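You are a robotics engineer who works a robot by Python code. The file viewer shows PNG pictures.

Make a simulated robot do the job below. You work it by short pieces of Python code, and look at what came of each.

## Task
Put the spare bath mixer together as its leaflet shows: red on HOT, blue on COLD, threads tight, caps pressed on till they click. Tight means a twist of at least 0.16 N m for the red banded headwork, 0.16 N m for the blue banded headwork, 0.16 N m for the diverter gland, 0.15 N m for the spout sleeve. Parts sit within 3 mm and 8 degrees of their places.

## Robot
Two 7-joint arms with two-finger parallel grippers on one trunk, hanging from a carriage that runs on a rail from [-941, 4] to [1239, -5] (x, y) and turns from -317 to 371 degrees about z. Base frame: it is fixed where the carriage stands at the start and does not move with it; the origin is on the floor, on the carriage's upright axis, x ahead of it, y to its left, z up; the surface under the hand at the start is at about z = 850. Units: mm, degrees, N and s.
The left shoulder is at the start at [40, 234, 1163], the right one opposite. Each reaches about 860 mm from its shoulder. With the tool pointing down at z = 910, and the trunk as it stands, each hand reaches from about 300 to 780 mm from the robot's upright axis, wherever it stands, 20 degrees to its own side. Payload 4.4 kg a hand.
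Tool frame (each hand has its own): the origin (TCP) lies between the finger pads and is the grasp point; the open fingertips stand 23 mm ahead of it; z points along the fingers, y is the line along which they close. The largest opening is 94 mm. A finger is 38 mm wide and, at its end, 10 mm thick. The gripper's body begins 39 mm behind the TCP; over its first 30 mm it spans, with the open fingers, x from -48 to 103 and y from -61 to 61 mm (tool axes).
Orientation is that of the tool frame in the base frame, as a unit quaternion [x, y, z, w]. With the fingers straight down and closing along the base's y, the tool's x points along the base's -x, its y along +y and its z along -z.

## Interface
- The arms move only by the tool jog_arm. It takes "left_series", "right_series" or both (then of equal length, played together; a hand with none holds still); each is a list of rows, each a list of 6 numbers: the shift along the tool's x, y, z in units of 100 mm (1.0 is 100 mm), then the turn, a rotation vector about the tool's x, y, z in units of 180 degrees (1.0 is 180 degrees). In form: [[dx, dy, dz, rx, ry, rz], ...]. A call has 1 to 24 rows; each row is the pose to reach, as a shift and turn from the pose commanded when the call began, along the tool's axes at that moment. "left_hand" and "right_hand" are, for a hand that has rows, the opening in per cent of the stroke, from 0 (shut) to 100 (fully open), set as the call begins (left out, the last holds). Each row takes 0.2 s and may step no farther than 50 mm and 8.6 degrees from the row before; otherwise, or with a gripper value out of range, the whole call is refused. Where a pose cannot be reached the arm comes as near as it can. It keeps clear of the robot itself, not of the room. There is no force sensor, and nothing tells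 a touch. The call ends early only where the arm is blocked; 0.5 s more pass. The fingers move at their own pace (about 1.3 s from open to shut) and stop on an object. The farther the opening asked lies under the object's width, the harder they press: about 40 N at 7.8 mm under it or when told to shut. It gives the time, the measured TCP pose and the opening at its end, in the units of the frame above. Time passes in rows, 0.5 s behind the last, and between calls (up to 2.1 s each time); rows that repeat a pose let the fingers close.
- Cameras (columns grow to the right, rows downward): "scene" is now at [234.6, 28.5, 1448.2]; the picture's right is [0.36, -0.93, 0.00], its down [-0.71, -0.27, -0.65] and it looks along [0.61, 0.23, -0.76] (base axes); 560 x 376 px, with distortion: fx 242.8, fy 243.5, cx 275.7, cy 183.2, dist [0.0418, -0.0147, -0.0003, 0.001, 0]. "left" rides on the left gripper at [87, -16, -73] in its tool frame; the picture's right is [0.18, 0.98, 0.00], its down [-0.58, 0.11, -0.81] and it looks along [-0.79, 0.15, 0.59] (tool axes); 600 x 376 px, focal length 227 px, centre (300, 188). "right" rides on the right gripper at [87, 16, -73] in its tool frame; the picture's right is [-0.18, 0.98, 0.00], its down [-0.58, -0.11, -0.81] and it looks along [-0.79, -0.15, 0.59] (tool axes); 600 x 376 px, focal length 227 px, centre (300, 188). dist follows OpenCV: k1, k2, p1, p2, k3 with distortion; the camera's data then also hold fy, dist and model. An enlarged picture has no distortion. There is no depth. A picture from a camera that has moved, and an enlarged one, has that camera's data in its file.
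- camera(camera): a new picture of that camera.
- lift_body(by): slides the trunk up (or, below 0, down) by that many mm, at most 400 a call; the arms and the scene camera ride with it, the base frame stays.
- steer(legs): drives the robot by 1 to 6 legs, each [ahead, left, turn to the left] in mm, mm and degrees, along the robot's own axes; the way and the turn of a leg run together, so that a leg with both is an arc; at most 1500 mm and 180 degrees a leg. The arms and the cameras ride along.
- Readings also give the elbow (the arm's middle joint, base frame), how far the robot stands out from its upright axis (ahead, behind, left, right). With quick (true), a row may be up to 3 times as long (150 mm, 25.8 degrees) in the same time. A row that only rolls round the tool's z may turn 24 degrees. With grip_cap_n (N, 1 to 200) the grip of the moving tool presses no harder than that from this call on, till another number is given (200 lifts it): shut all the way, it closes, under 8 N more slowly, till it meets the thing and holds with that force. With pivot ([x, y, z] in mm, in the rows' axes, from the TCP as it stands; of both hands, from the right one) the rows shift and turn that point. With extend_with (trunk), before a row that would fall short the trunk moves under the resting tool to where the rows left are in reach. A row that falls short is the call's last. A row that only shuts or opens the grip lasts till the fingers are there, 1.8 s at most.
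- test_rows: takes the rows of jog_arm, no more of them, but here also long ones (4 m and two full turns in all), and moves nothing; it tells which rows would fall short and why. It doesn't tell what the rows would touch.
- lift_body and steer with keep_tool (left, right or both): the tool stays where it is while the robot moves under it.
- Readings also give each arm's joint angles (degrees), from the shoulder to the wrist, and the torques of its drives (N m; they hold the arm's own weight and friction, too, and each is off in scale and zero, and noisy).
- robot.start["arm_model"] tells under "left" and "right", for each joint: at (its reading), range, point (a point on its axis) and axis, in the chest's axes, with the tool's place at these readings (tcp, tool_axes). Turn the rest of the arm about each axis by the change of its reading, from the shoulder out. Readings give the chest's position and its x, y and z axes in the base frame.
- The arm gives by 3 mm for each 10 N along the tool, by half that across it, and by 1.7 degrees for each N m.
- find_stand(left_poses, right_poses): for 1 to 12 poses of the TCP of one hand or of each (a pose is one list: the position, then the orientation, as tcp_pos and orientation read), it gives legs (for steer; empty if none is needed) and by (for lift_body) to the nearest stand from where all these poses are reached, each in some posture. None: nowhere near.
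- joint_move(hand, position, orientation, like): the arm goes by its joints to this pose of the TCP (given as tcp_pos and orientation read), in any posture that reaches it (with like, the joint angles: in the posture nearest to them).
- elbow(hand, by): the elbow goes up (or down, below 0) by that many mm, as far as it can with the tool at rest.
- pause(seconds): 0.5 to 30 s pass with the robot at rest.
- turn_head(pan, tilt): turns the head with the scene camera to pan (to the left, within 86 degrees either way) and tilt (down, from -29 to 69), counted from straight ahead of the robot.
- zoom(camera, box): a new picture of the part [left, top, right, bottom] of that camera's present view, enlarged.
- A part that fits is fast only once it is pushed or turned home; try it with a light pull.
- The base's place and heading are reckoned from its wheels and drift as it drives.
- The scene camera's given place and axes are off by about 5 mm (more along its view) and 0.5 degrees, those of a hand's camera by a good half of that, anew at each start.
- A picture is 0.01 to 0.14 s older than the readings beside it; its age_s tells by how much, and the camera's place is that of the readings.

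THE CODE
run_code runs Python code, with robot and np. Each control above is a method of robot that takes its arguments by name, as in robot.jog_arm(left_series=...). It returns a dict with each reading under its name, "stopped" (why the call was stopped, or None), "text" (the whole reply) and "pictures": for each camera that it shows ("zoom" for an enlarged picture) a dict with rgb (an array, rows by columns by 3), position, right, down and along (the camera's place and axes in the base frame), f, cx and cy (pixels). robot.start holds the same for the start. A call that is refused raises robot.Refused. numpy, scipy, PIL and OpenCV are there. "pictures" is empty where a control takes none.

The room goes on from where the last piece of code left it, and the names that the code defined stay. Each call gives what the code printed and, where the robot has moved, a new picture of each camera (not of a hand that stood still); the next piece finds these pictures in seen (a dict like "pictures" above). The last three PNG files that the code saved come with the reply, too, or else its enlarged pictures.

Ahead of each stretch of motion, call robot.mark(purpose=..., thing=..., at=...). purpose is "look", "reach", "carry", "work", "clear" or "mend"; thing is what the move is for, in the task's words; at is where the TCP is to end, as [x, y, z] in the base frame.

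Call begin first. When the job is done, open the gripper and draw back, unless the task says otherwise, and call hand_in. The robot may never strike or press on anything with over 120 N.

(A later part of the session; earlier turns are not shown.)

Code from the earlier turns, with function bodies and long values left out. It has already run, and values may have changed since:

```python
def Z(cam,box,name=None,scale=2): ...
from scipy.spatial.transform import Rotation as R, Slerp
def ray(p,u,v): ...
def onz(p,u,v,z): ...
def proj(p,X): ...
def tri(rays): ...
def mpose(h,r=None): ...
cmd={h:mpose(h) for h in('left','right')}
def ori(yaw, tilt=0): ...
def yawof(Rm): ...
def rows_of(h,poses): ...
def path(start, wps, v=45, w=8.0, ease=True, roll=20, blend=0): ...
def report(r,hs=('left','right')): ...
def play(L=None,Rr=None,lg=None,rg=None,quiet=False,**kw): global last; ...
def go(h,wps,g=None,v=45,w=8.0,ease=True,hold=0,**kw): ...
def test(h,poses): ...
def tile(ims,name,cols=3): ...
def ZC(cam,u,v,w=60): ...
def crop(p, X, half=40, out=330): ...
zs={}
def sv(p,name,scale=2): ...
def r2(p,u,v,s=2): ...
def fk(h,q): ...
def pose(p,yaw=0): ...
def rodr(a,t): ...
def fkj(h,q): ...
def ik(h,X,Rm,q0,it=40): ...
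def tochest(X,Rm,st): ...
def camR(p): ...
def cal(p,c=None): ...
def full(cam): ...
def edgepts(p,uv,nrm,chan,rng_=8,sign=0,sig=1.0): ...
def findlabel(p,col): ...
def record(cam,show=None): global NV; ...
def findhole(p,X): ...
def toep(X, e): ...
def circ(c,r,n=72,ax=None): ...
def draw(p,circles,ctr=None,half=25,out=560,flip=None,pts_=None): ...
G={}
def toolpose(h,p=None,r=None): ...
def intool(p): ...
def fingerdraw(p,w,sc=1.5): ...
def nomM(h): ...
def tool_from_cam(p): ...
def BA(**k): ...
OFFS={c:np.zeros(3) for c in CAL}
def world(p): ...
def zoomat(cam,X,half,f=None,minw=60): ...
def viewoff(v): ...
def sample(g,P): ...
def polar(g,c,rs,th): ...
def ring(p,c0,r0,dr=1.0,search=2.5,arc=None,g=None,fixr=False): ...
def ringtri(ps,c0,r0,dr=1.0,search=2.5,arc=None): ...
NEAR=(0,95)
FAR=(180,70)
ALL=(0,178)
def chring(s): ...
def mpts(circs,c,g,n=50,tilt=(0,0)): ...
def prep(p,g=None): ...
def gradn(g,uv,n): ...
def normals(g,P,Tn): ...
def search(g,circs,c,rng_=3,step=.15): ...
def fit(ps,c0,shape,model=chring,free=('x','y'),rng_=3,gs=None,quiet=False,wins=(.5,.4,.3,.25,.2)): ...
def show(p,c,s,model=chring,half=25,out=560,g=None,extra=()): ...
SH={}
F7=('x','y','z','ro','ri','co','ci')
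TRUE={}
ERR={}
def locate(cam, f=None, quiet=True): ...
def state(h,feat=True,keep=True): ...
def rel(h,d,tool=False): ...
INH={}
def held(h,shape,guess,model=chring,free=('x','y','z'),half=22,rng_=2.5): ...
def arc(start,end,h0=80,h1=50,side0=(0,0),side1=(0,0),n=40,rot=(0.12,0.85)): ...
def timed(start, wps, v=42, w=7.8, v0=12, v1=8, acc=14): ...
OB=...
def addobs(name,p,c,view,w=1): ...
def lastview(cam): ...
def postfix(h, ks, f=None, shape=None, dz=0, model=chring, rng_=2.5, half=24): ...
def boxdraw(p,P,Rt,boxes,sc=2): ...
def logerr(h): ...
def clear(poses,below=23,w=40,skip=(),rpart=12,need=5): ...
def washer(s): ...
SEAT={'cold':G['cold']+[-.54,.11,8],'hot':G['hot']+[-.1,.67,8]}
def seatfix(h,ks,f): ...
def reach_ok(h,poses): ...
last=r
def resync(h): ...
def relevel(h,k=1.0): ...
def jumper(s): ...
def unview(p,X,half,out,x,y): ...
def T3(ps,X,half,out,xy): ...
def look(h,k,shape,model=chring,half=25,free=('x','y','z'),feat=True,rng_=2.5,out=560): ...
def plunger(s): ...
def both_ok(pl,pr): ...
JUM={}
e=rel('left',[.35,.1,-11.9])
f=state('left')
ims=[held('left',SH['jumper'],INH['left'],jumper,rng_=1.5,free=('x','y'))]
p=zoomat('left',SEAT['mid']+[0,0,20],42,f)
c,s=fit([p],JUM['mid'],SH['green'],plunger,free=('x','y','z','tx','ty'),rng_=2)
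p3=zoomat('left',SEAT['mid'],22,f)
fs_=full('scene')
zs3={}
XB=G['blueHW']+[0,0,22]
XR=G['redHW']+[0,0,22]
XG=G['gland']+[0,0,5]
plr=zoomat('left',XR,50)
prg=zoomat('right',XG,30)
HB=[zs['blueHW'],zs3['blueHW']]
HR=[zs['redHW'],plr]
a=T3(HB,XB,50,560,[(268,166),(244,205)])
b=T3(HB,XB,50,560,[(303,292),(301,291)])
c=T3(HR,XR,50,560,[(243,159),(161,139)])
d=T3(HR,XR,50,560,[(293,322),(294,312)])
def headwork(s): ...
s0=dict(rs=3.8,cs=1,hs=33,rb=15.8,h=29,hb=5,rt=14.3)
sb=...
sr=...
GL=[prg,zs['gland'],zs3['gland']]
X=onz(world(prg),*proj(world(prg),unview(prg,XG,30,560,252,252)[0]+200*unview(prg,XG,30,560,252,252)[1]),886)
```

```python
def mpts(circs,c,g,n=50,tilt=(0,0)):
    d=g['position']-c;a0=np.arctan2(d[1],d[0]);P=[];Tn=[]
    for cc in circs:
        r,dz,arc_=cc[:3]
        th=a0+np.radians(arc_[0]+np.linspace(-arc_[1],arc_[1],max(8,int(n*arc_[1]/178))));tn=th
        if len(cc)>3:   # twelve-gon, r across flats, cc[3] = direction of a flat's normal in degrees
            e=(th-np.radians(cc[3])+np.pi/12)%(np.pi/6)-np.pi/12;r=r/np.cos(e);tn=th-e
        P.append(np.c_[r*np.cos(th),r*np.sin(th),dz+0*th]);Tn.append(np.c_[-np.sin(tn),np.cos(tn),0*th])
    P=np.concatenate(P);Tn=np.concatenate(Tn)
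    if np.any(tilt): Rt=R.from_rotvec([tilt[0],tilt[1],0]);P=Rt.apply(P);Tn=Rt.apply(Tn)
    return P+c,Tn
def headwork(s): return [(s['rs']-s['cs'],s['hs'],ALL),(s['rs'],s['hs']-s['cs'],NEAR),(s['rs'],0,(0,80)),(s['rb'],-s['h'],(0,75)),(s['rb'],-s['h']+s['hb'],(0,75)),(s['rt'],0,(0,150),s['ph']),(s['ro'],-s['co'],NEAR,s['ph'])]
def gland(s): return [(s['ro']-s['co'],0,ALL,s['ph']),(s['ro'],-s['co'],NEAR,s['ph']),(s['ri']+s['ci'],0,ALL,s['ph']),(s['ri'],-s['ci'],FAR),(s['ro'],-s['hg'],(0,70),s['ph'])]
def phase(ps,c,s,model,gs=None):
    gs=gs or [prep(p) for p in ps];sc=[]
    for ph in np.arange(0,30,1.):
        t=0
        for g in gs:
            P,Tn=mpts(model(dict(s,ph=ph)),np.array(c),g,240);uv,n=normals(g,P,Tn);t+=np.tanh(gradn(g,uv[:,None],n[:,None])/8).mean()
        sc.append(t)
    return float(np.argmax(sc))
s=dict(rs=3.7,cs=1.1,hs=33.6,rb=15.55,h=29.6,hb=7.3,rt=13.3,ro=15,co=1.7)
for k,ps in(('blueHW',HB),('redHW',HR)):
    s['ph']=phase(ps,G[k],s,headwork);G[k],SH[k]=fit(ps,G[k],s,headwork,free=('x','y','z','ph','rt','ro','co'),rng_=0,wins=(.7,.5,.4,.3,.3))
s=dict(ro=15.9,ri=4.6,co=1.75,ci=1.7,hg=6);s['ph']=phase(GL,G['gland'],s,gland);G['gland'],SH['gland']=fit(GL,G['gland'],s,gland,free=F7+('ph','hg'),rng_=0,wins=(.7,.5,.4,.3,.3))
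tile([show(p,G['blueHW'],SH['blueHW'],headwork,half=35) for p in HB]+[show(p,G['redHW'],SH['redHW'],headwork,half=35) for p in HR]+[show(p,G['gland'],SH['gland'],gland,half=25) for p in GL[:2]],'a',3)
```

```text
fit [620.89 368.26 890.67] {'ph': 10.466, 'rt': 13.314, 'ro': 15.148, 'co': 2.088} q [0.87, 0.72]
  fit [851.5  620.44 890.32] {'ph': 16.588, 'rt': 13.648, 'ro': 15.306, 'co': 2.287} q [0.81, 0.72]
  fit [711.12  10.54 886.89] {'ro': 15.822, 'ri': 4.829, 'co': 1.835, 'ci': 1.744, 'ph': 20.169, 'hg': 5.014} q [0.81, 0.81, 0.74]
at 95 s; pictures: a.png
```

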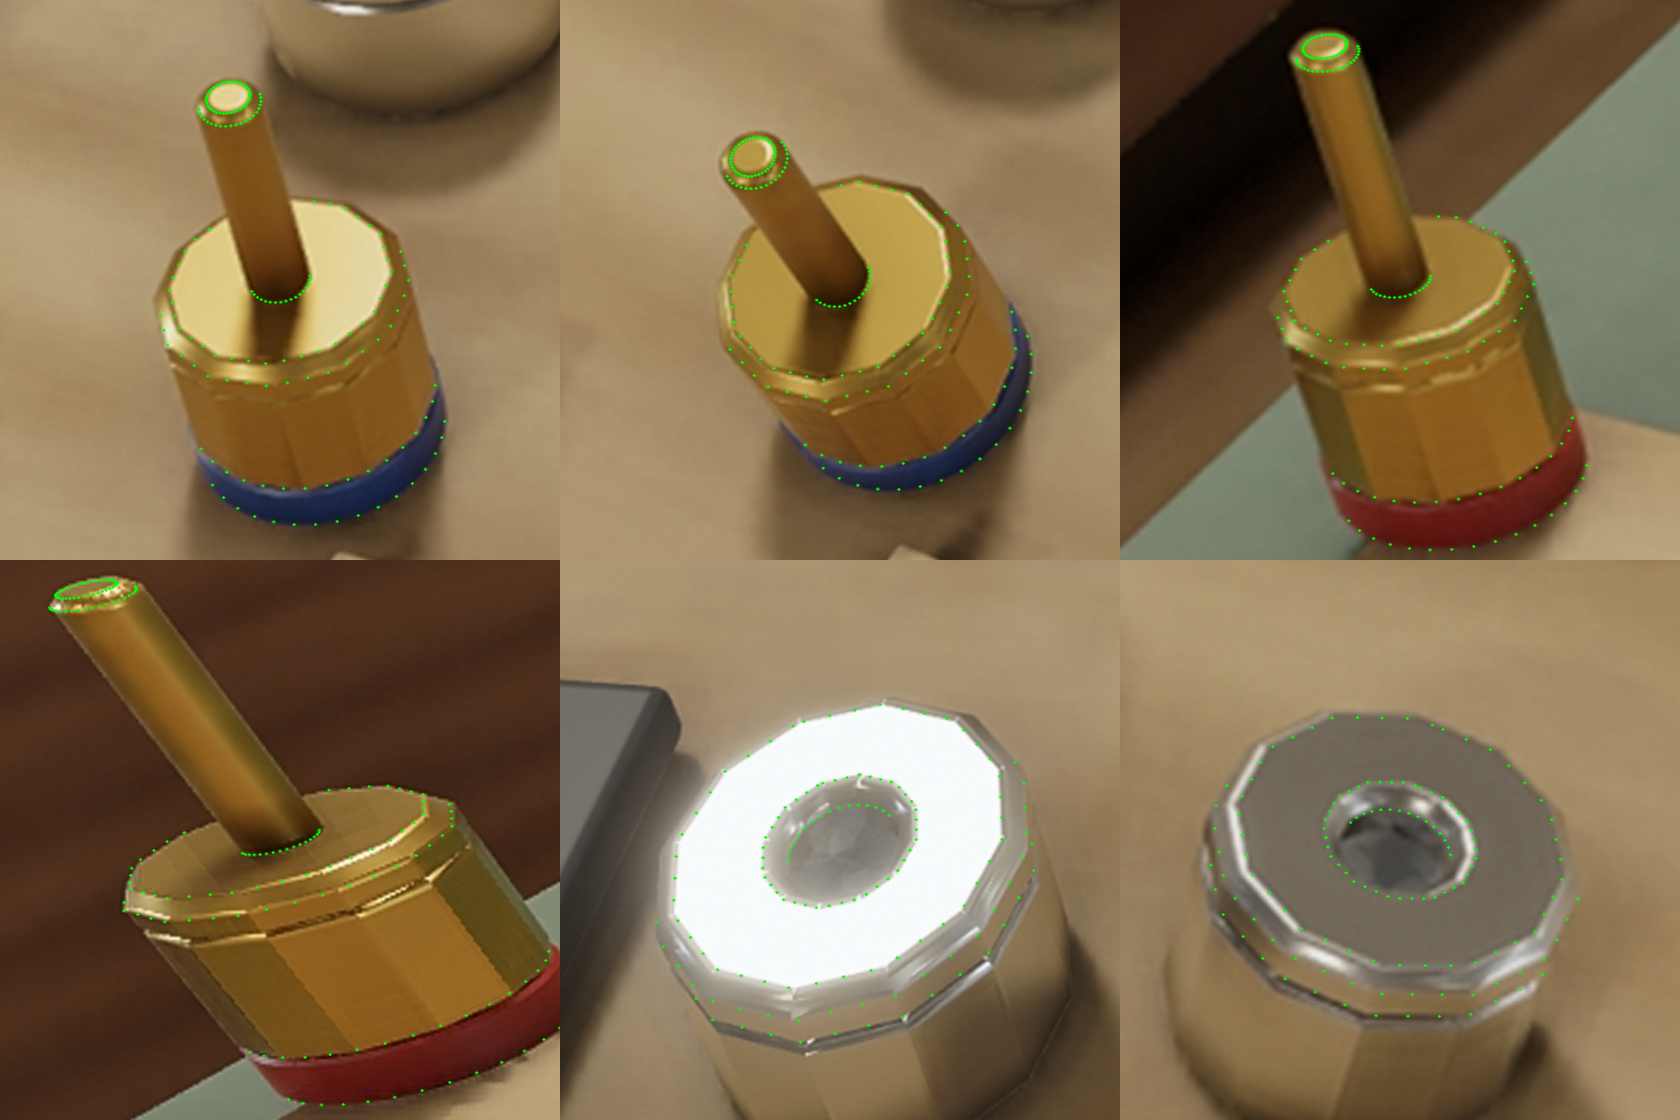

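```python
OB['hot'][3]=969;OB['blueHW']=[*G['blueHW'][:2],16,891];OB['bsp']=[*G['blueHW'][:2],4,925];OB['redHW']=[*G['redHW'][:2],16,891];OB['rsp']=[*G['redHW'][:2],4,925]
Rb=ori(70.5);tL=G['blueHW']+[0,0,23-17];s1=rel('left',[0,0,28]);s2=(tL+[0,0,22]-[0,1.8,.5],Rb)
pl=[cmd['left']]*3+timed(cmd['left'],[s1]+arc(s1,s2,30,110,rot=(.05,.8))+[(s2[0]-[0,0,22],Rb)],v=40,v0=8,acc=12,v1=6)
pr=timed(cmd['right'],[([650,-175,1030],ori(50))],v=25)
clear(pl[5:],23,46,['blueHW','bsp'],0,need=8);assert both_ok(pl,pr)
print([ (p[0]-tL).round() for p in pl[-8:]])
robot.mark(purpose='reach',thing='blue banded headwork',at=list(map(float,tL)))
r=play(L=pl,Rr=pr,lg=46)
tl,i1,pb=look('left','blueHW',SH['blueHW'],headwork,42,free=('x','y','z','ph'),rng_=2)
state('right');record('scene')
p=zoomat('scene',SEAT['hot']+[0,0,10],28,None,45);JUM['hot'],s=fit([p],SEAT['hot']+[0,0,10],SH['jumper'],jumper,rng_=1.5);print(JUM['hot']-G['hot'])
tile([i1,show(p,JUM['hot'],s,jumper,half=30)],'a',2)
```

```text
clearance (19.6, 'hot', 'fing', 6.0) of 14
every row is in reach | least gap 342 19 6
[array([ 35., -62., 115.]), array([ 29., -51., 110.]), array([ 22., -39., 102.]), array([ 12., -22.,  86.]), array([ 2., -6., 52.]), array([ 0., -2., 23.]), array([ 0., -2.,  5.]), array([ 0., -2., -0.])]
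left t 99.2 pos [620.5 367.3 897.7] yaw 70.5 dev [-0.39  0.84  1.53] [-0.26  0.37 -0.04] grip 46.2 q [83.6, 70.2, -114.5, 118.4, 72.8, -64.7, 122.5] tq [10.89, 0.93, 7.92, 2.08, -0.04, -0.02, 0.02]
right t 99.2 pos [ 651.8 -174.6 1030.2] yaw 49.8 dev [1.8 0.4 0.2] [ 0.1   0.05 -0.2 ] grip 39.9 q [92.1, 46.6, -100.7, 124.4, -93.8, 81.6, -151.5] tq [17.62, -0.75, 7.6, -0.58, 0.02, -0.01, 0.12]
left true [620.1  366.2  897.27] true-cmd [-0.78 -0.26  1.11] rot [-0.22  0.39 -0.1 ] | cam [-1.17 -1.52  0.49] tcp [-0.39  0.84  1.53] feat 1
  fit [621.16 368.28 890.55] {'ph': 10.525} q [0.56]
blueHW in tool [-2.35 -0.33  6.71]
right true [ 651.2  -175.   1030.38] true-cmd [ 1.2  -0.    0.38] rot [ 0.1   0.11 -0.15] | cam [ 0.28 -0.49  0.46] tcp [1.8 0.4 0.2] feat 5
scene 58 [('cold', array([-0.1,  0. , -0. ])), ('hot', array([-0.1, -0.1,  0. ])), ('h0', array([-0.1,  0.1,  0. ])), ('h1', array([-0.1,  0.1,  0. ])), ('h2', array([-0.2, -0. ,  0. ]))]
  fit [689.85 242.66 959.86] {} q [0.72]
[ 0.4   0.87 18.  ]
at 99 s; pictures: scene, right, left, a.png
```

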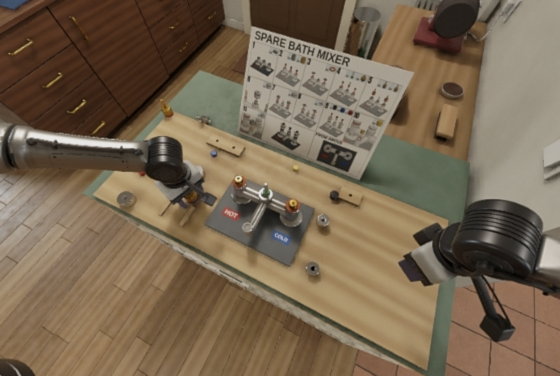

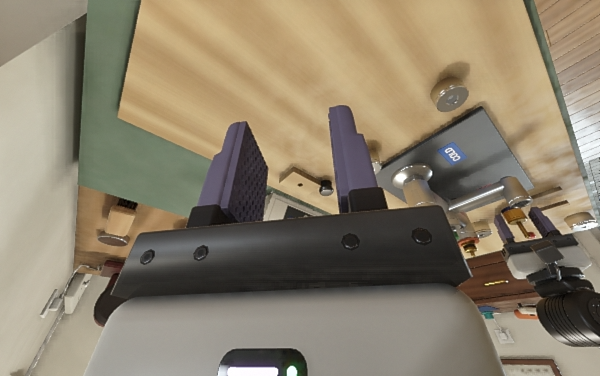

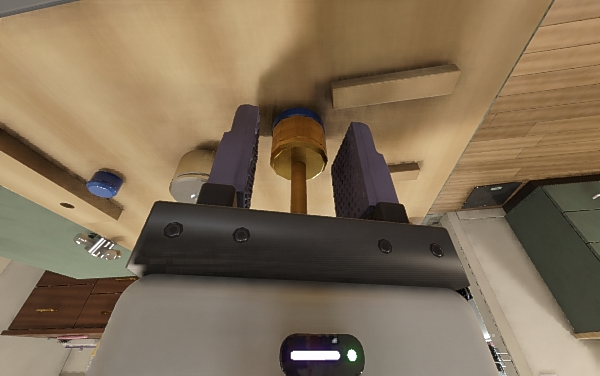

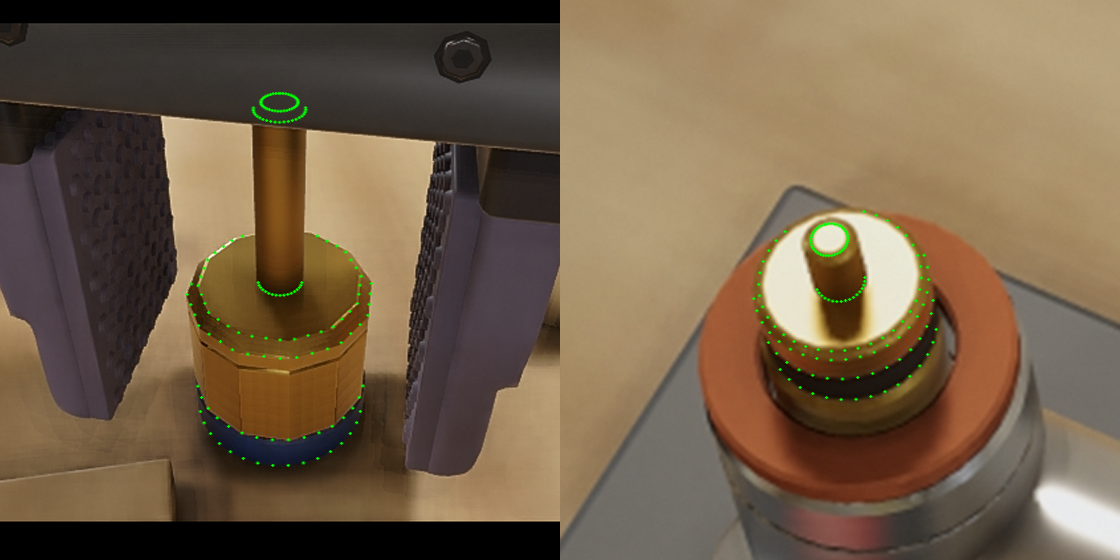

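```python
relevel('left');e=(rel('left',[-1.9,-.2,.5],True)[0],ori(70.5))
robot.mark(purpose='reach',thing='blue banded headwork',at=list(map(float,e[0])))
r=play(L=[e]*6,lg=0,grip_cap_n=20)
SH['hw']=dict(SH['blueHW'])
def headwork_h(s): return headwork(s)[2:]
def held_hw(h,k,guess,model=None,free=('x','y','z','ph'),half=34,rng_=1.5,ph=None):
    s=dict(SH[k]);s['ph']=(yawof(cmd[h][1]) if ph is None else ph)%30
    return held(h,s,guess,model or headwork_h,free=free,half=half,rng_=rng_)
tile([held_hw('left','hw',[0,0,6.2])],'a',1);state('left')
```

```text
left t 100.5 pos [621.2 368.5 895.9] yaw 70.9 dev [-0.51  0.32  0.24] [-0.03 -0.16  0.44] grip 31.1 q [83.4, 70.5, -114.4, 118.4, 72.1, -64.5, 122.9] tq [10.38, 0.58, 7.25, 2.05, -0.02, 0.02, -0.06]
  fit [621.22 366.55 889.92] {'ph': 11.22} q [0.84]
left held at [-0.01 -0.22  5.9 ]
left true [621.   368.17 896.41] true-cmd [-0.71 -0.01  0.75] rot [-0.   -0.13  0.28] | cam [-0.72 -1.56  0.17] tcp [-0.51  0.32  0.24] feat 1
at 101 s; pictures: scene, left, a.png
```

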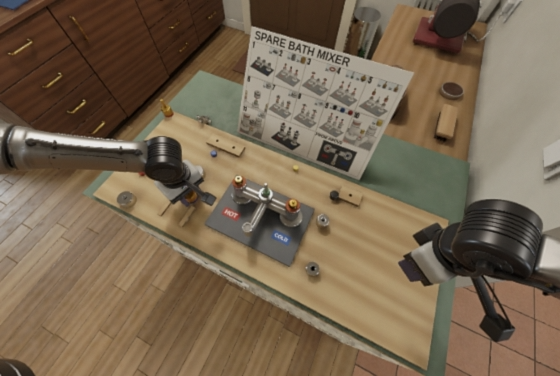

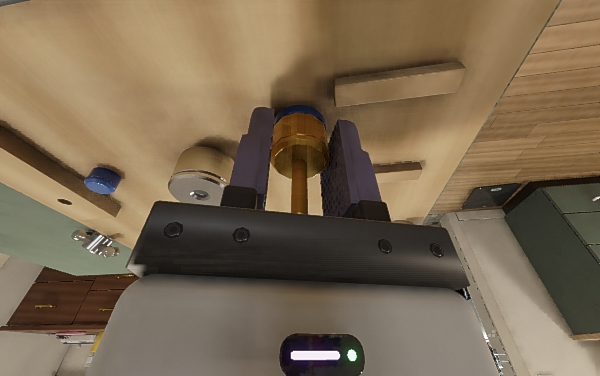

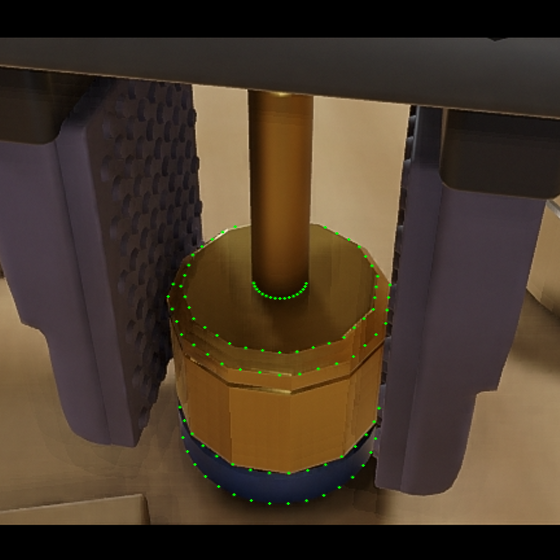

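```python
OB.pop('blueHW');OB.pop('bsp')
Rm=ori(75);tL=JUM['cold']+[0,0,8.7+6+35.5]-Rm.apply(INH['left']*[1,1,0])
s1=rel('left',[0,0,25])
pl=timed(cmd['left'],[s1]+arc(s1,(tL-[0,1.2,.5],Rm),170,60,side1=(-45,0)),v=34,v0=6,acc=8,v1=6)
clear(pl[1:-1],35.5,32,rpart=16,need=8);assert reach_ok('left',pl)
robot.mark(purpose='carry',thing='blue banded headwork',at=list(map(float,tL)))
r=play(L=pl)
f=state('left');ims=[held_hw('left','hw',INH['left'])]
def jumfix(h,k,f):
    X=JUM[k];p=zoomat(h,X+[0,0,-6],28,f);c,s=fit([p],X,SH['jumper'],jumper,rng_=2)
    o=world(p)['position'];d=(c-o)/np.linalg.norm(c-o);A=np.eye(3)/.5**2;b=A@OFFS[h];M=(np.eye(3)-np.outer(d,d))/0.12**2;A+=M;b+=M@(X-o+p['off'])
    OFFS[h]=np.linalg.solve(A,b);P,Rt=tool_from_cam(f);TRUE[h]=(P+OFFS[h],Rt);ERR[h]=TRUE[h][0]-cmd[h][0];print(h,'by jumper',TRUE[h][0],ERR[h]);return show(p,c,s,jumper,half=35)
ims.append(jumfix('left','cold',f))
print('bottom - jumper',TRUE['left'][0]+TRUE['left'][1].apply(INH['left']+[0,0,29.6])-JUM['cold'])
p=zoomat('right',JUM['cold']+[0,0,12],35);Xb=TRUE['left'][0]+TRUE['left'][1].apply(INH['left']+[0,0,29.6]);ims.append(draw(p,[(Xb,15.55),(JUM['cold'],9.35)],half=40))
tile(ims,'a',3)
```

```text
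clearance (9.9, 'cold', 'part', 13.0) of 14
left t 104.1 pos [ 686.3   92.5 1009.1] yaw 75.0 dev [-2.1   1.39 -0.69] [ 0.21 -0.27  0.05] grip 31.1 q [91.9, 30.6, -103.3, 112.4, 86.4, -78.1, 156.5] tq [17.88, -0.26, 8.41, -0.04, -0.1, 0.18, -0.04]
left true [ 686.59   92.04 1008.86] true-cmd [-1.81  0.92 -0.93] rot [ 0.29 -0.32  0.02] | cam [-1.25  0.23 -1.5 ] tcp [-2.1   1.39 -0.69] feat 4
  fit [ 687.41   91.45 1002.2 ] {'ph': 16.055} q [0.81]
left held at [-0.14 -0.2   6.08]
  fit [688.42  92.04 960.09] {} q [0.37]
left by jumper [ 686.76   92.17 1008.97] [-1.64  1.05 -0.82]
bottom - jumper [-1.42  0.16 13.2 ]
at 104 s; pictures: scene, left, a.png
```

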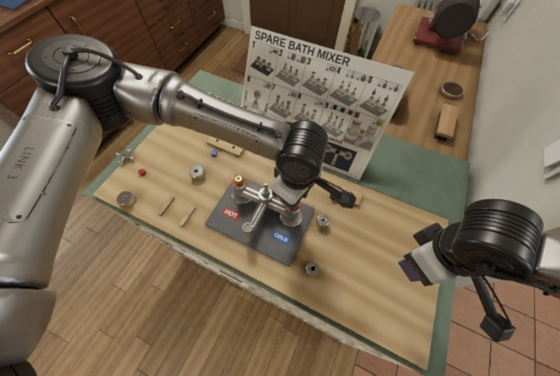

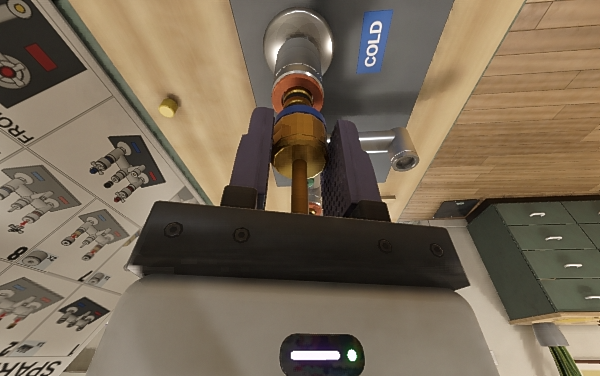

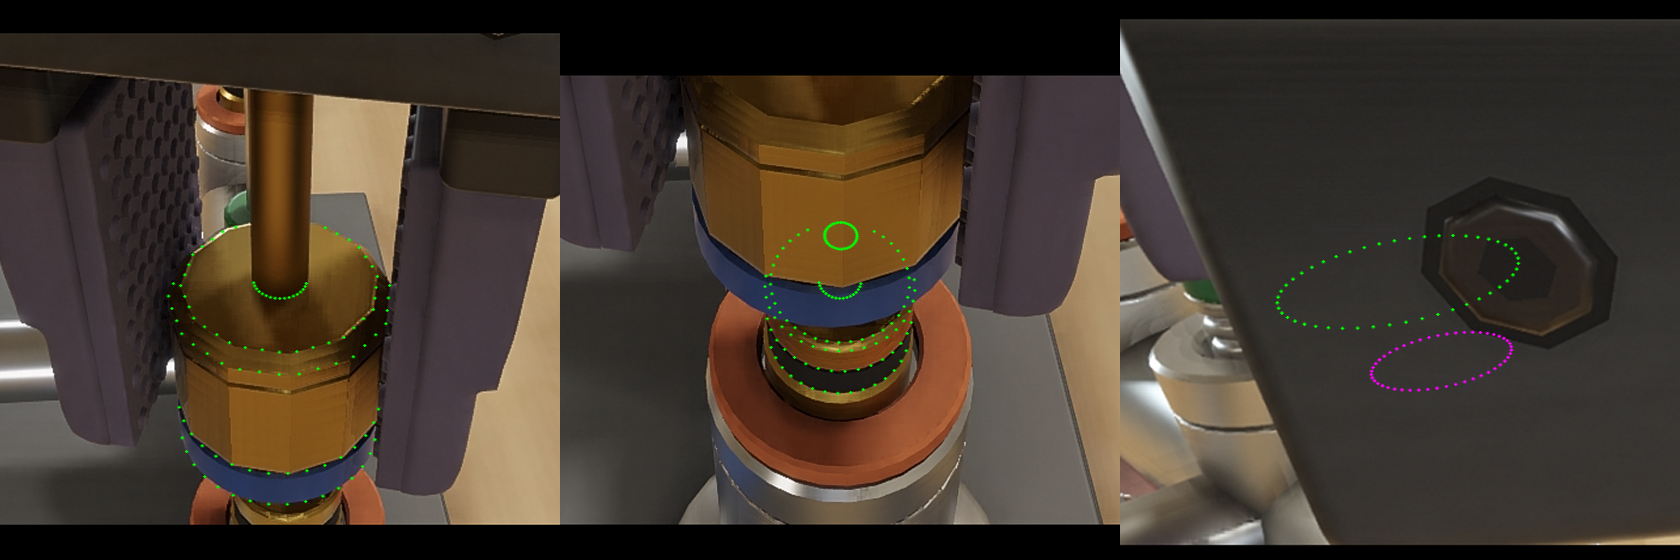

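```python
relevel('left',.8);p0=cmd['left'][0]
a=(p0+[1.4,0,-3],ori(75));e=(p0+[1.4,0,-11.5],ori(75))
robot.mark(purpose='carry',thing='blue banded headwork',at=list(map(float,e[0])))
r=play(L=timed(cmd['left'],[a,e],v=5,v0=3,v1=3,acc=2))
f=state('left');ims=[held_hw('left','hw',INH['left'])]
def washer_on(s): return [(17.4-.6,0,(0,85)),(17.4,-.6,(0,85)),(18,-3.7-1,(0,70)),(18,-3.7-9.6,(0,60))]
def postside(s): return [(18,-1,(0,75)),(18,-s['g'],(0,75))]
p=zoomat('left',G['cold']+[0,0,4],30,f)
c,s=fit([p],G['cold'],dict(g=9.7),postside,free=('x','y','g'),rng_=1.5);print(c-G['cold']);ims.append(show(p,c,s,postside,half=35))
print('bottom - jumper',TRUE['left'][0]+TRUE['left'][1].apply(INH['left']+[0,0,29.6])-JUM['cold'])
tile(ims,'a',3)
```

```text
left t 105.2 pos [688.2  93.4 997.9] yaw 75.0 dev [-1.6   2.29 -0.39] [0.18 0.14 0.05] grip 31.1 q [90.7, 30.6, -103.7, 111.4, 85.8, -77.4, 155.8] tq [17.7, -1.66, 9.1, 0.57, -0.08, 0.14, -0.03]
left true [689.11  93.11 997.93] true-cmd [-0.69  2.   -0.36] rot [-0.1   0.27 -0.05] | cam [-0.21  1.23 -0.58] tcp [-1.6   2.29 -0.39] feat 4
  fit [689.73  92.22 991.86] {'ph': 15.035} q [0.82]
left held at [ 0.07 -0.2   5.85]
  fit [688.76  92.06 942.09] {'g': 9.564} q [0.9]
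[-0.05  0.    0.  ]
bottom - jumper [0.5  0.67 2.39]
at 105 s; pictures: scene, left, a.png
```

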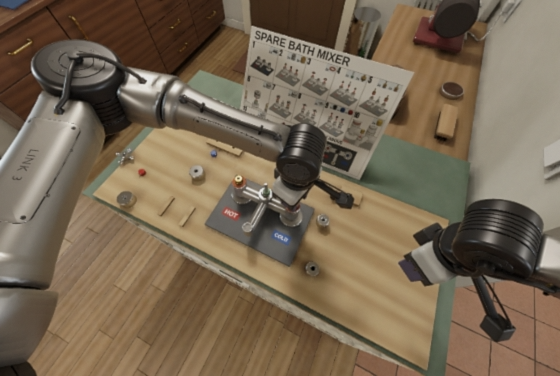

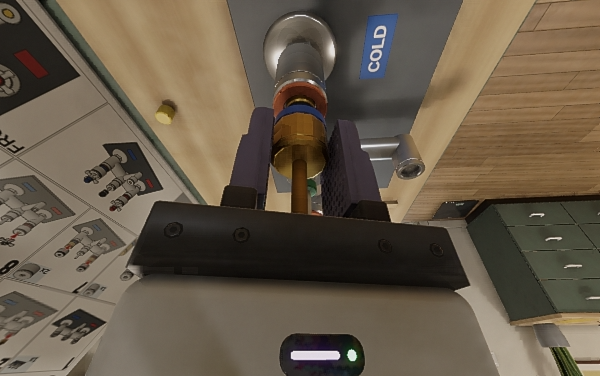

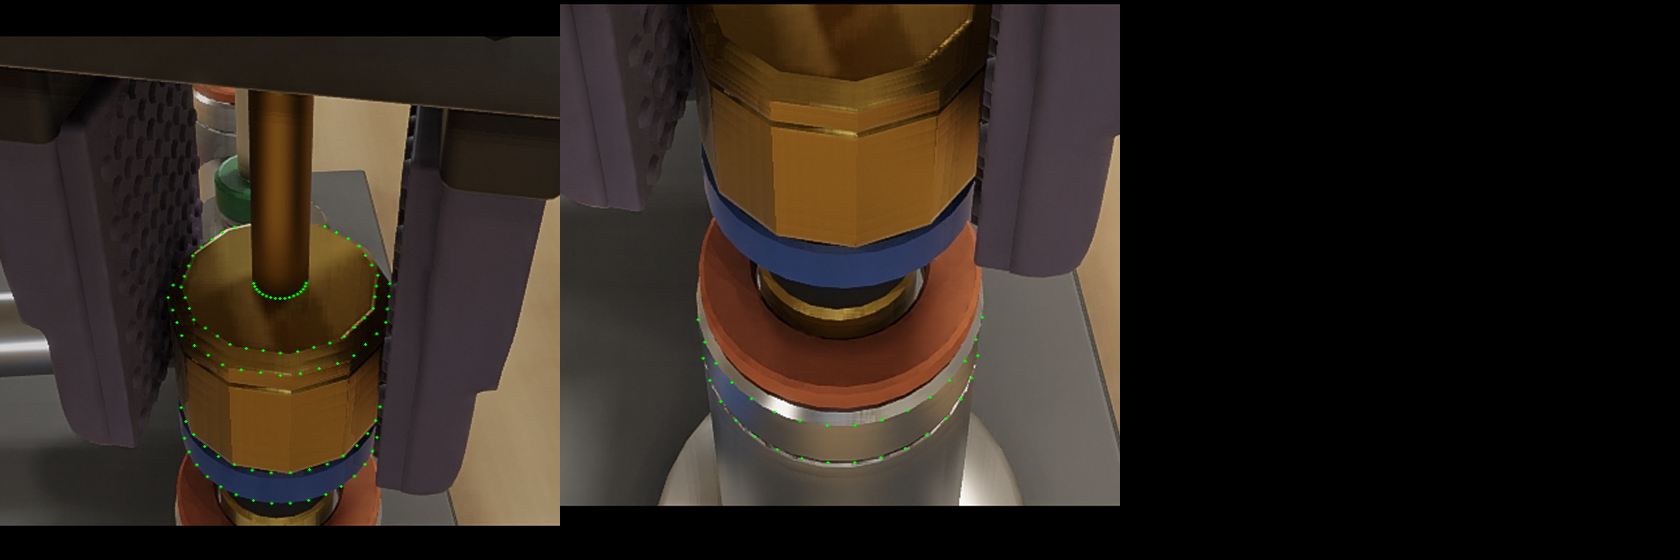

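```python
p0=cmd['left'][0];e=(p0+[-.15,-.3,-16.8],ori(75))
robot.mark(purpose='carry',thing='blue banded headwork',at=list(map(float,e[0])))
r=play(L=timed(cmd['left'],[(p0+[-.15,-.3,-2],ori(75)),e],v=4,v0=3,v1=2,acc=2))
def hwcheck(h,k,post,L=29.6,model=None,ph=None):
    f=state(h);ims=[held_hw(h,k,INH[h],model,ph=ph)]
    p=zoomat(h,G[post]+[0,0,4],30,f);c,s=fit([p],G[post],dict(g=9.56),postside,rng_=1.5,quiet=True);ims.append(show(p,c,s,postside,half=35))
    print('post seen off',(c-G[post])[:2],'| bottom - post top',TRUE[h][0]+TRUE[h][1].apply(INH[h]+[0,0,L])-G[post]);tile(ims,'a',2)
hwcheck('left','hw','cold')
```

```text
left t 106.5 pos [690.   90.4 988. ] yaw 74.9 dev [ 0.35 -0.41  6.51] [-0.14  0.18 -0.11] grip 31.2 q [89.6, 30.3, -104.0, 111.1, 84.6, -76.8, 155.9] tq [12.4, 0.6, 4.13, -1.69, -1.05, 0.23, -0.06]
left true [688.54  91.39 988.74] true-cmd [-1.11  0.58  7.26] rot [-0.19  0.06 -0.13] | cam [-1.07  1.01  7.22] tcp [ 0.35 -0.41  6.51] feat 4
  fit [688.64  91.3  983.46] {'ph': 15.631} q [0.86]
left held at [ 0.47 -0.19  5.25]
post seen off [-0.05  0.02] | bottom - post top [-0.25 -1.28 11.81]
at 107 s; pictures: scene, left, a.png
```

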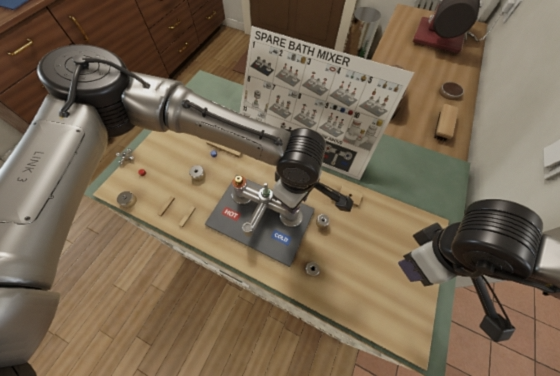

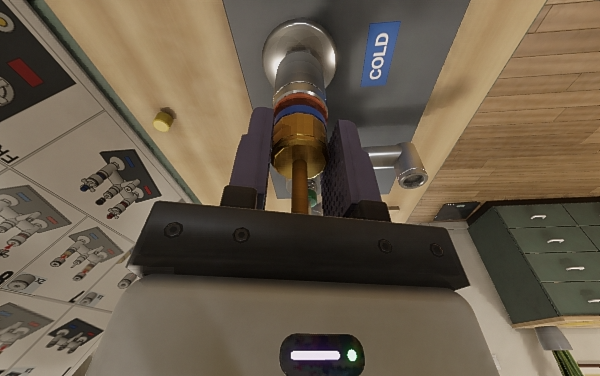

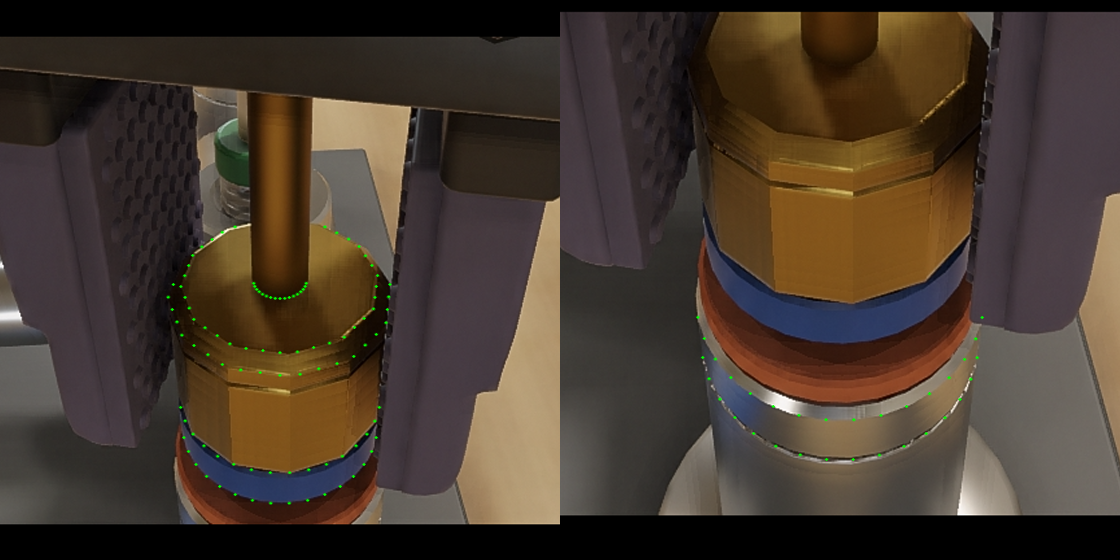

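```python
def twist(h,deg,dz=0,step=18,shift=(0,0),**kw):
    # clockwise seen from above, about the tool's own axis
    p0,R0=cmd[h];pure=(dz==0 and not np.any(shift));st=step if pure else 8.2
    n=max(1,int(np.ceil(abs(deg)/st)));w=np.ones(n+(1 if pure and n>2 else 0))
    if len(w)>n: w[0]=w[-1]=.5
    fr=np.cumsum(w)/w.sum()
    ps=[(p0+np.r_[shift,-dz]*t,R0*R.from_euler('z',deg*t,degrees=True)) for t in fr]
    return ps
def playh(h,ps,g=None,**kw): return play(L=ps,lg=g,**kw) if h=='left' else play(Rr=ps,rg=g,**kw)
robot.mark(purpose='work',thing='blue banded headwork',at=list(map(float,TRUE['left'][0])))
e=rel('left',[0,.3,3]);c0=cmd['left'];cmd['left']=e;ps=[e]+twist('left',90,step=15);cmd['left']=c0
r=playh('left',ps)
hwcheck('left','hw','cold')
```

```text
left t 108.5 pos [688.7  93.  988.4] yaw -14.8 dev [-0.95  1.89  3.91] [-0.18  0.37  0.18] grip 31.1 q [91.5, 29.8, -107.1, 110.8, 85.7, -74.1, 66.1] tq [15.97, -0.51, 6.91, -1.63, -0.92, 0.05, -0.06]
left true [688.67  92.   987.7 ] true-cmd [-0.98  0.89  3.22] rot [-0.06  0.32  0.2 ] | cam [-1.56  1.26  2.23] tcp [-0.95  1.89  3.91] feat 3
  fit [687.47  92.27 981.92] {'ph': 15.644} q [0.83]
left held at [ 0.55 -0.25  4.79]
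post seen off [ 0.3  -0.24] | bottom - post top [-0.94 -0.18 11.23]
at 109 s; pictures: scene, left, a.png
```

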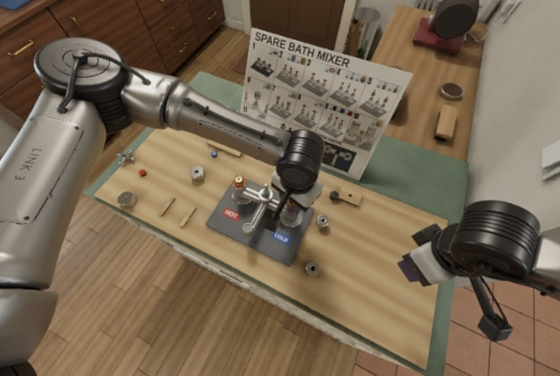

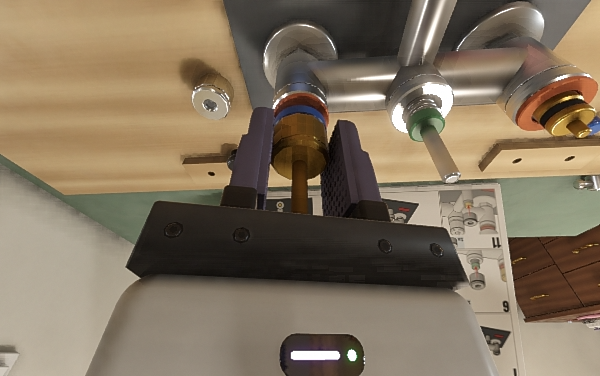

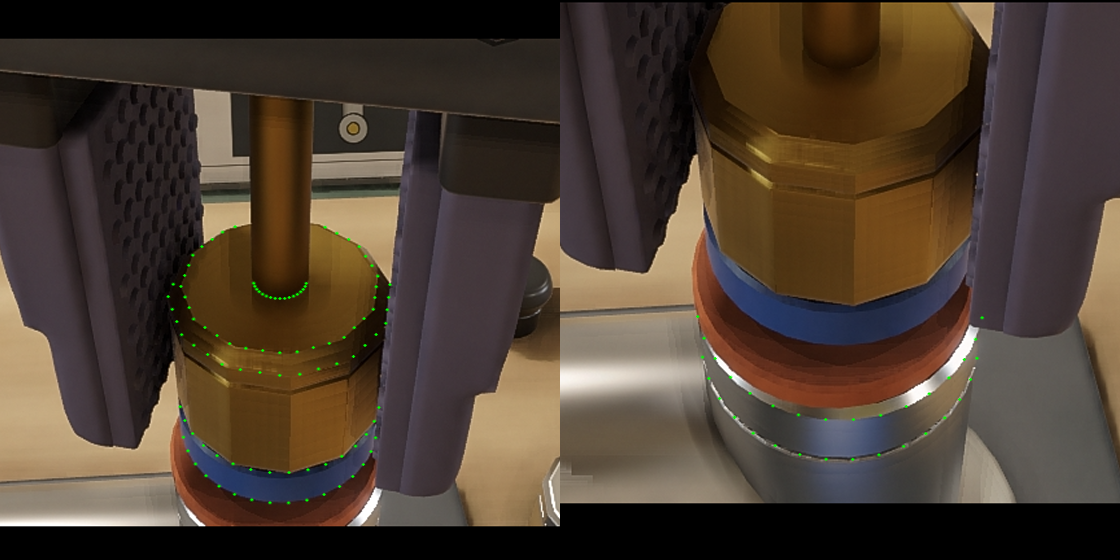

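```python
X=G['cold']+[0,0,15]
p1=zoomat('scene',X,40,None,50);p2=zoomat('right',X,60);f=full('left');p3=zoomat('left',G['cold']+[0,0,8],20,f)
cs=[(G['cold']+[0,0,10],15.55),(G['cold']+[0,0,3.7],16.8),(G['cold']+[0,0,-1],18)]
tile([draw(p1,cs,half=40),draw(p2,cs,half=70),draw(p3,cs,half=25)],'a',3)
print(last['text'])
```

```text
time: 108.5
left_tcp_pos: [688.7, 93.0, 988.4]
left_orientation: [0.129, 0.992, -0.002, -0.003]
left_grip_width: 31.1
left_joint angles: [91.5, 29.8, -107.1, 110.8, 85.7, -74.1, 66.1]
left_joint torques: [15.97, -0.51, 6.91, -1.63, -0.92, 0.05, -0.06]
left_elbow: [612.0, 396.7, 1240.2]
right_tcp_pos: [651.3, -174.4, 1029.9]
right_orientation: [-0.421, 0.907, 0.001, -0.001]
right_grip_width: 39.9
right_joint angles: [91.8, 46.5, -100.9, 124.3, -94.3, 81.3, -151.4]
right_joint torques: [17.79, -0.86, 7.51, -0.5, 0.0, 0.03, 0.18]
right_elbow: [557.0, -482.6, 1243.8]
left joints allow a turn about the tool's z of: [230.0, -100.0]
trunk travel left (down, up): [-375.0, 395.0]
robot x, y, heading: [237.4, -2.9, 0.4]
stands out: [507.0, 94.0, 467.0, 557.0]
chest position: [233.5, -0.8, 1240.5]
chest axes: [[1.0, 0.0077, -0.0003], [-0.0077, 1.0, 0.0001], [0.0003, -0.0001, 1.0]]
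head pan, tilt: [25.0, 62.0]
at 109 s; pictures: a.png
```

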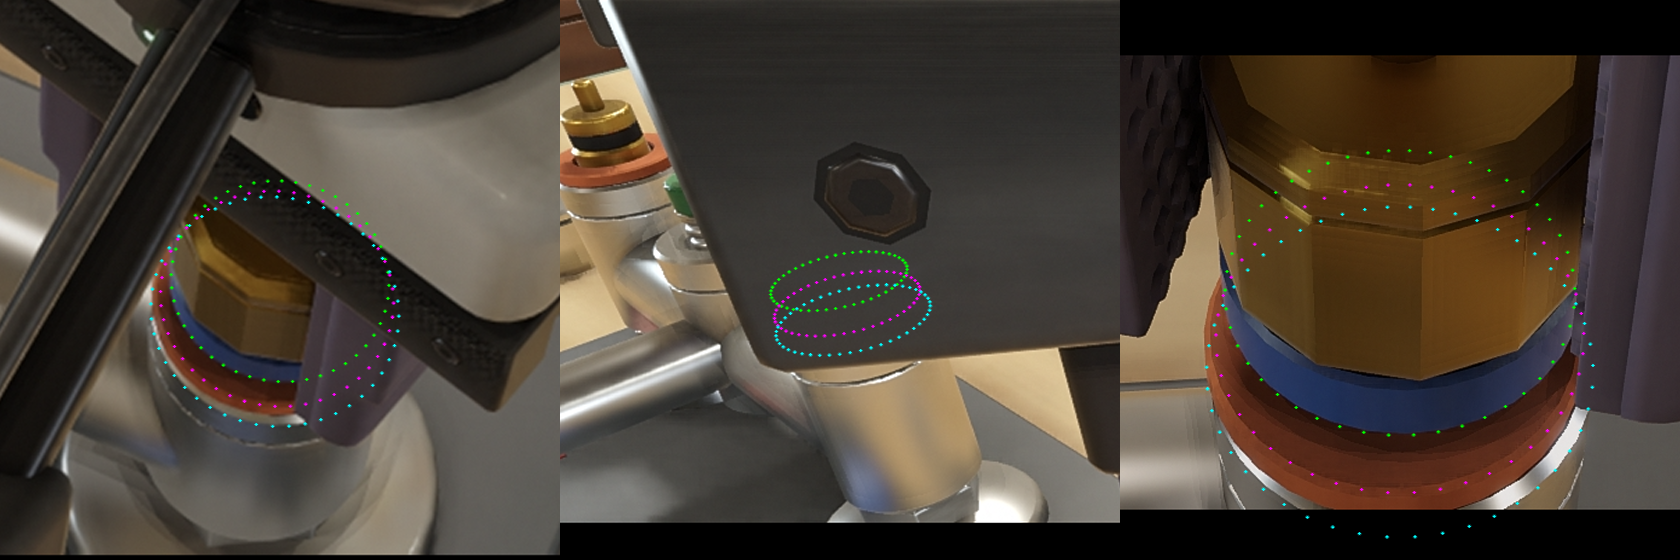

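```python
def bandz(h,post,rb=15.55,z0=8,model=None,shape=None,dzs=(-1,12)):
    # height of a coaxial part's lower edge over the post top, from one hand picture
    f=full(h);p=zoomat(h,G[post]+[0,0,4],30,f);c,s=fit([p],G[post],dict(g=9.56),postside,rng_=2.0,quiet=True)
    g=prep(p);zz=np.arange(*dzs,.05);sc=[]
    mdl=model or (lambda s:[(rb,0,(0,70)),(rb,7.3,(0,70))])
    for z in zz:
        P,Tn=mpts(mdl(shape),c+[0,0,z],g,150);uv,n=normals(g,P,Tn);sc.append(np.tanh(gradn(g,uv[:,None],n[:,None])/8).mean())
    z=zz[np.argmax(sc)];print('lower edge over post top %.2f'%z,'score %.2f'%max(sc),'post off',(c-G[post])[:2])
    return z,show(p,c+[0,0,z],shape or {},mdl,half=35,extra=[(c-[0,0,1],18)])
z,i0=bandz('left','cold',dzs=(2,14))
robot.mark(purpose='work',thing='blue banded headwork',at=list(map(float,TRUE['left'][0])))
r=playh('left',twist('left',220,step=18))
state('left');z,i1=bandz('left','cold',dzs=(2,14));tile([i0,i1,held_hw('left','hw',INH['left'])],'a',3)
```

```text
lower edge over post top 9.70 score 0.94 post off [ 0.3  -0.24]
left t 111.7 pos [690.   91.6 986.4] yaw 125.5 dev [0.35 0.49 1.91] [-0.2   0.11  0.49] grip 31.1 q [94.6, 28.8, -110.9, 110.8, 87.3, -71.0, -153.4] tq [15.89, 0.52, 7.06, -0.83, -0.59, -0.19, -0.01]
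left true [688.81  91.15 986.6 ] true-cmd [-0.84  0.04  2.11] rot [-0.13  0.08  0.46] | cam [-0.06 -0.5   2.86] tcp [0.35 0.49 1.91] feat 2
lower edge over post top 8.75 score 0.95 post off [-0.35 -0.44]
  fit [689.94  90.33 982.62] {'ph': 6.89} q [0.81]
left held at [ 0.42 -0.13  4.73]
at 112 s; pictures: scene, left, a.png
```

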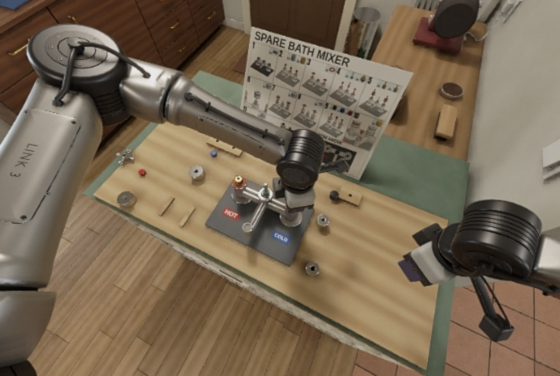

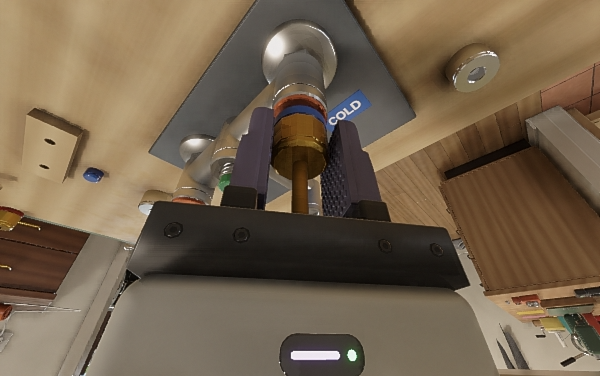

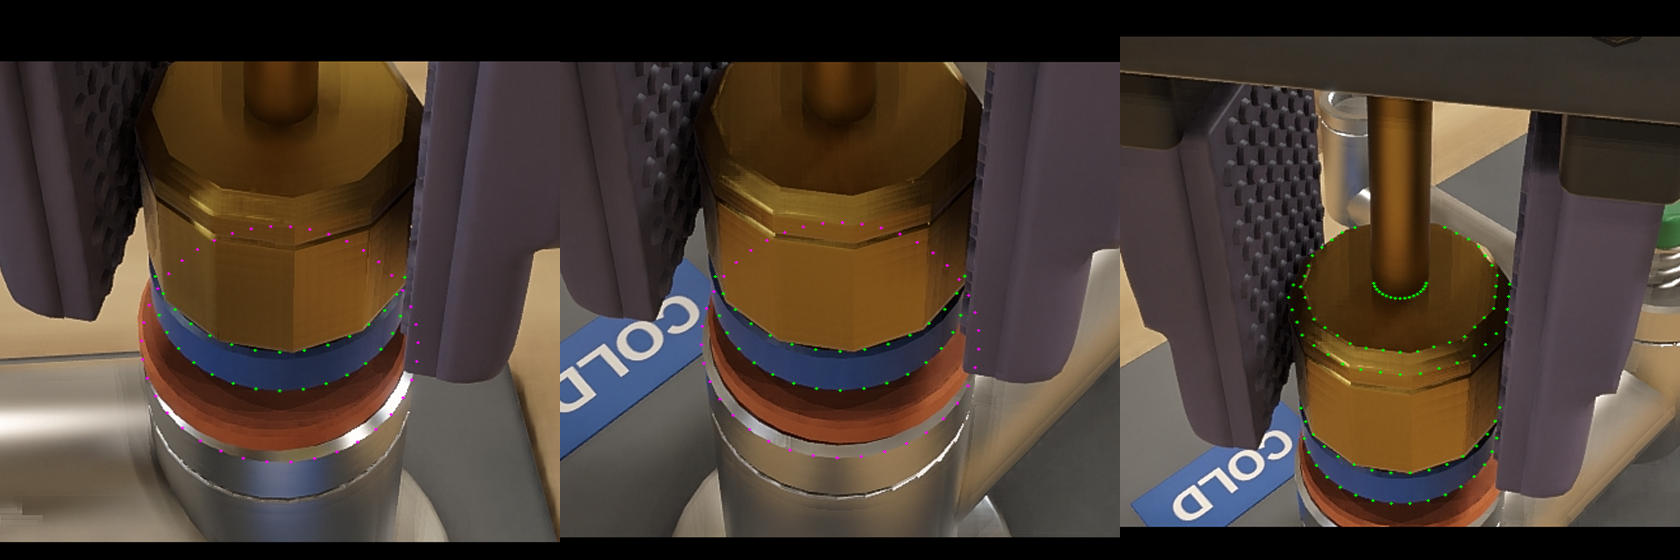

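```python
f=full('scene');sv(f,'c')
ims=[ZC('scene',u,v,45)['rgb'] for u,v in((255,95),(250,118),(365,120),(283,125))]
tile(ims,'a',2)
fr=full('right');sv(fr,'b')
```

```text
at 112 s; pictures: c.png, a.png, b.png
```

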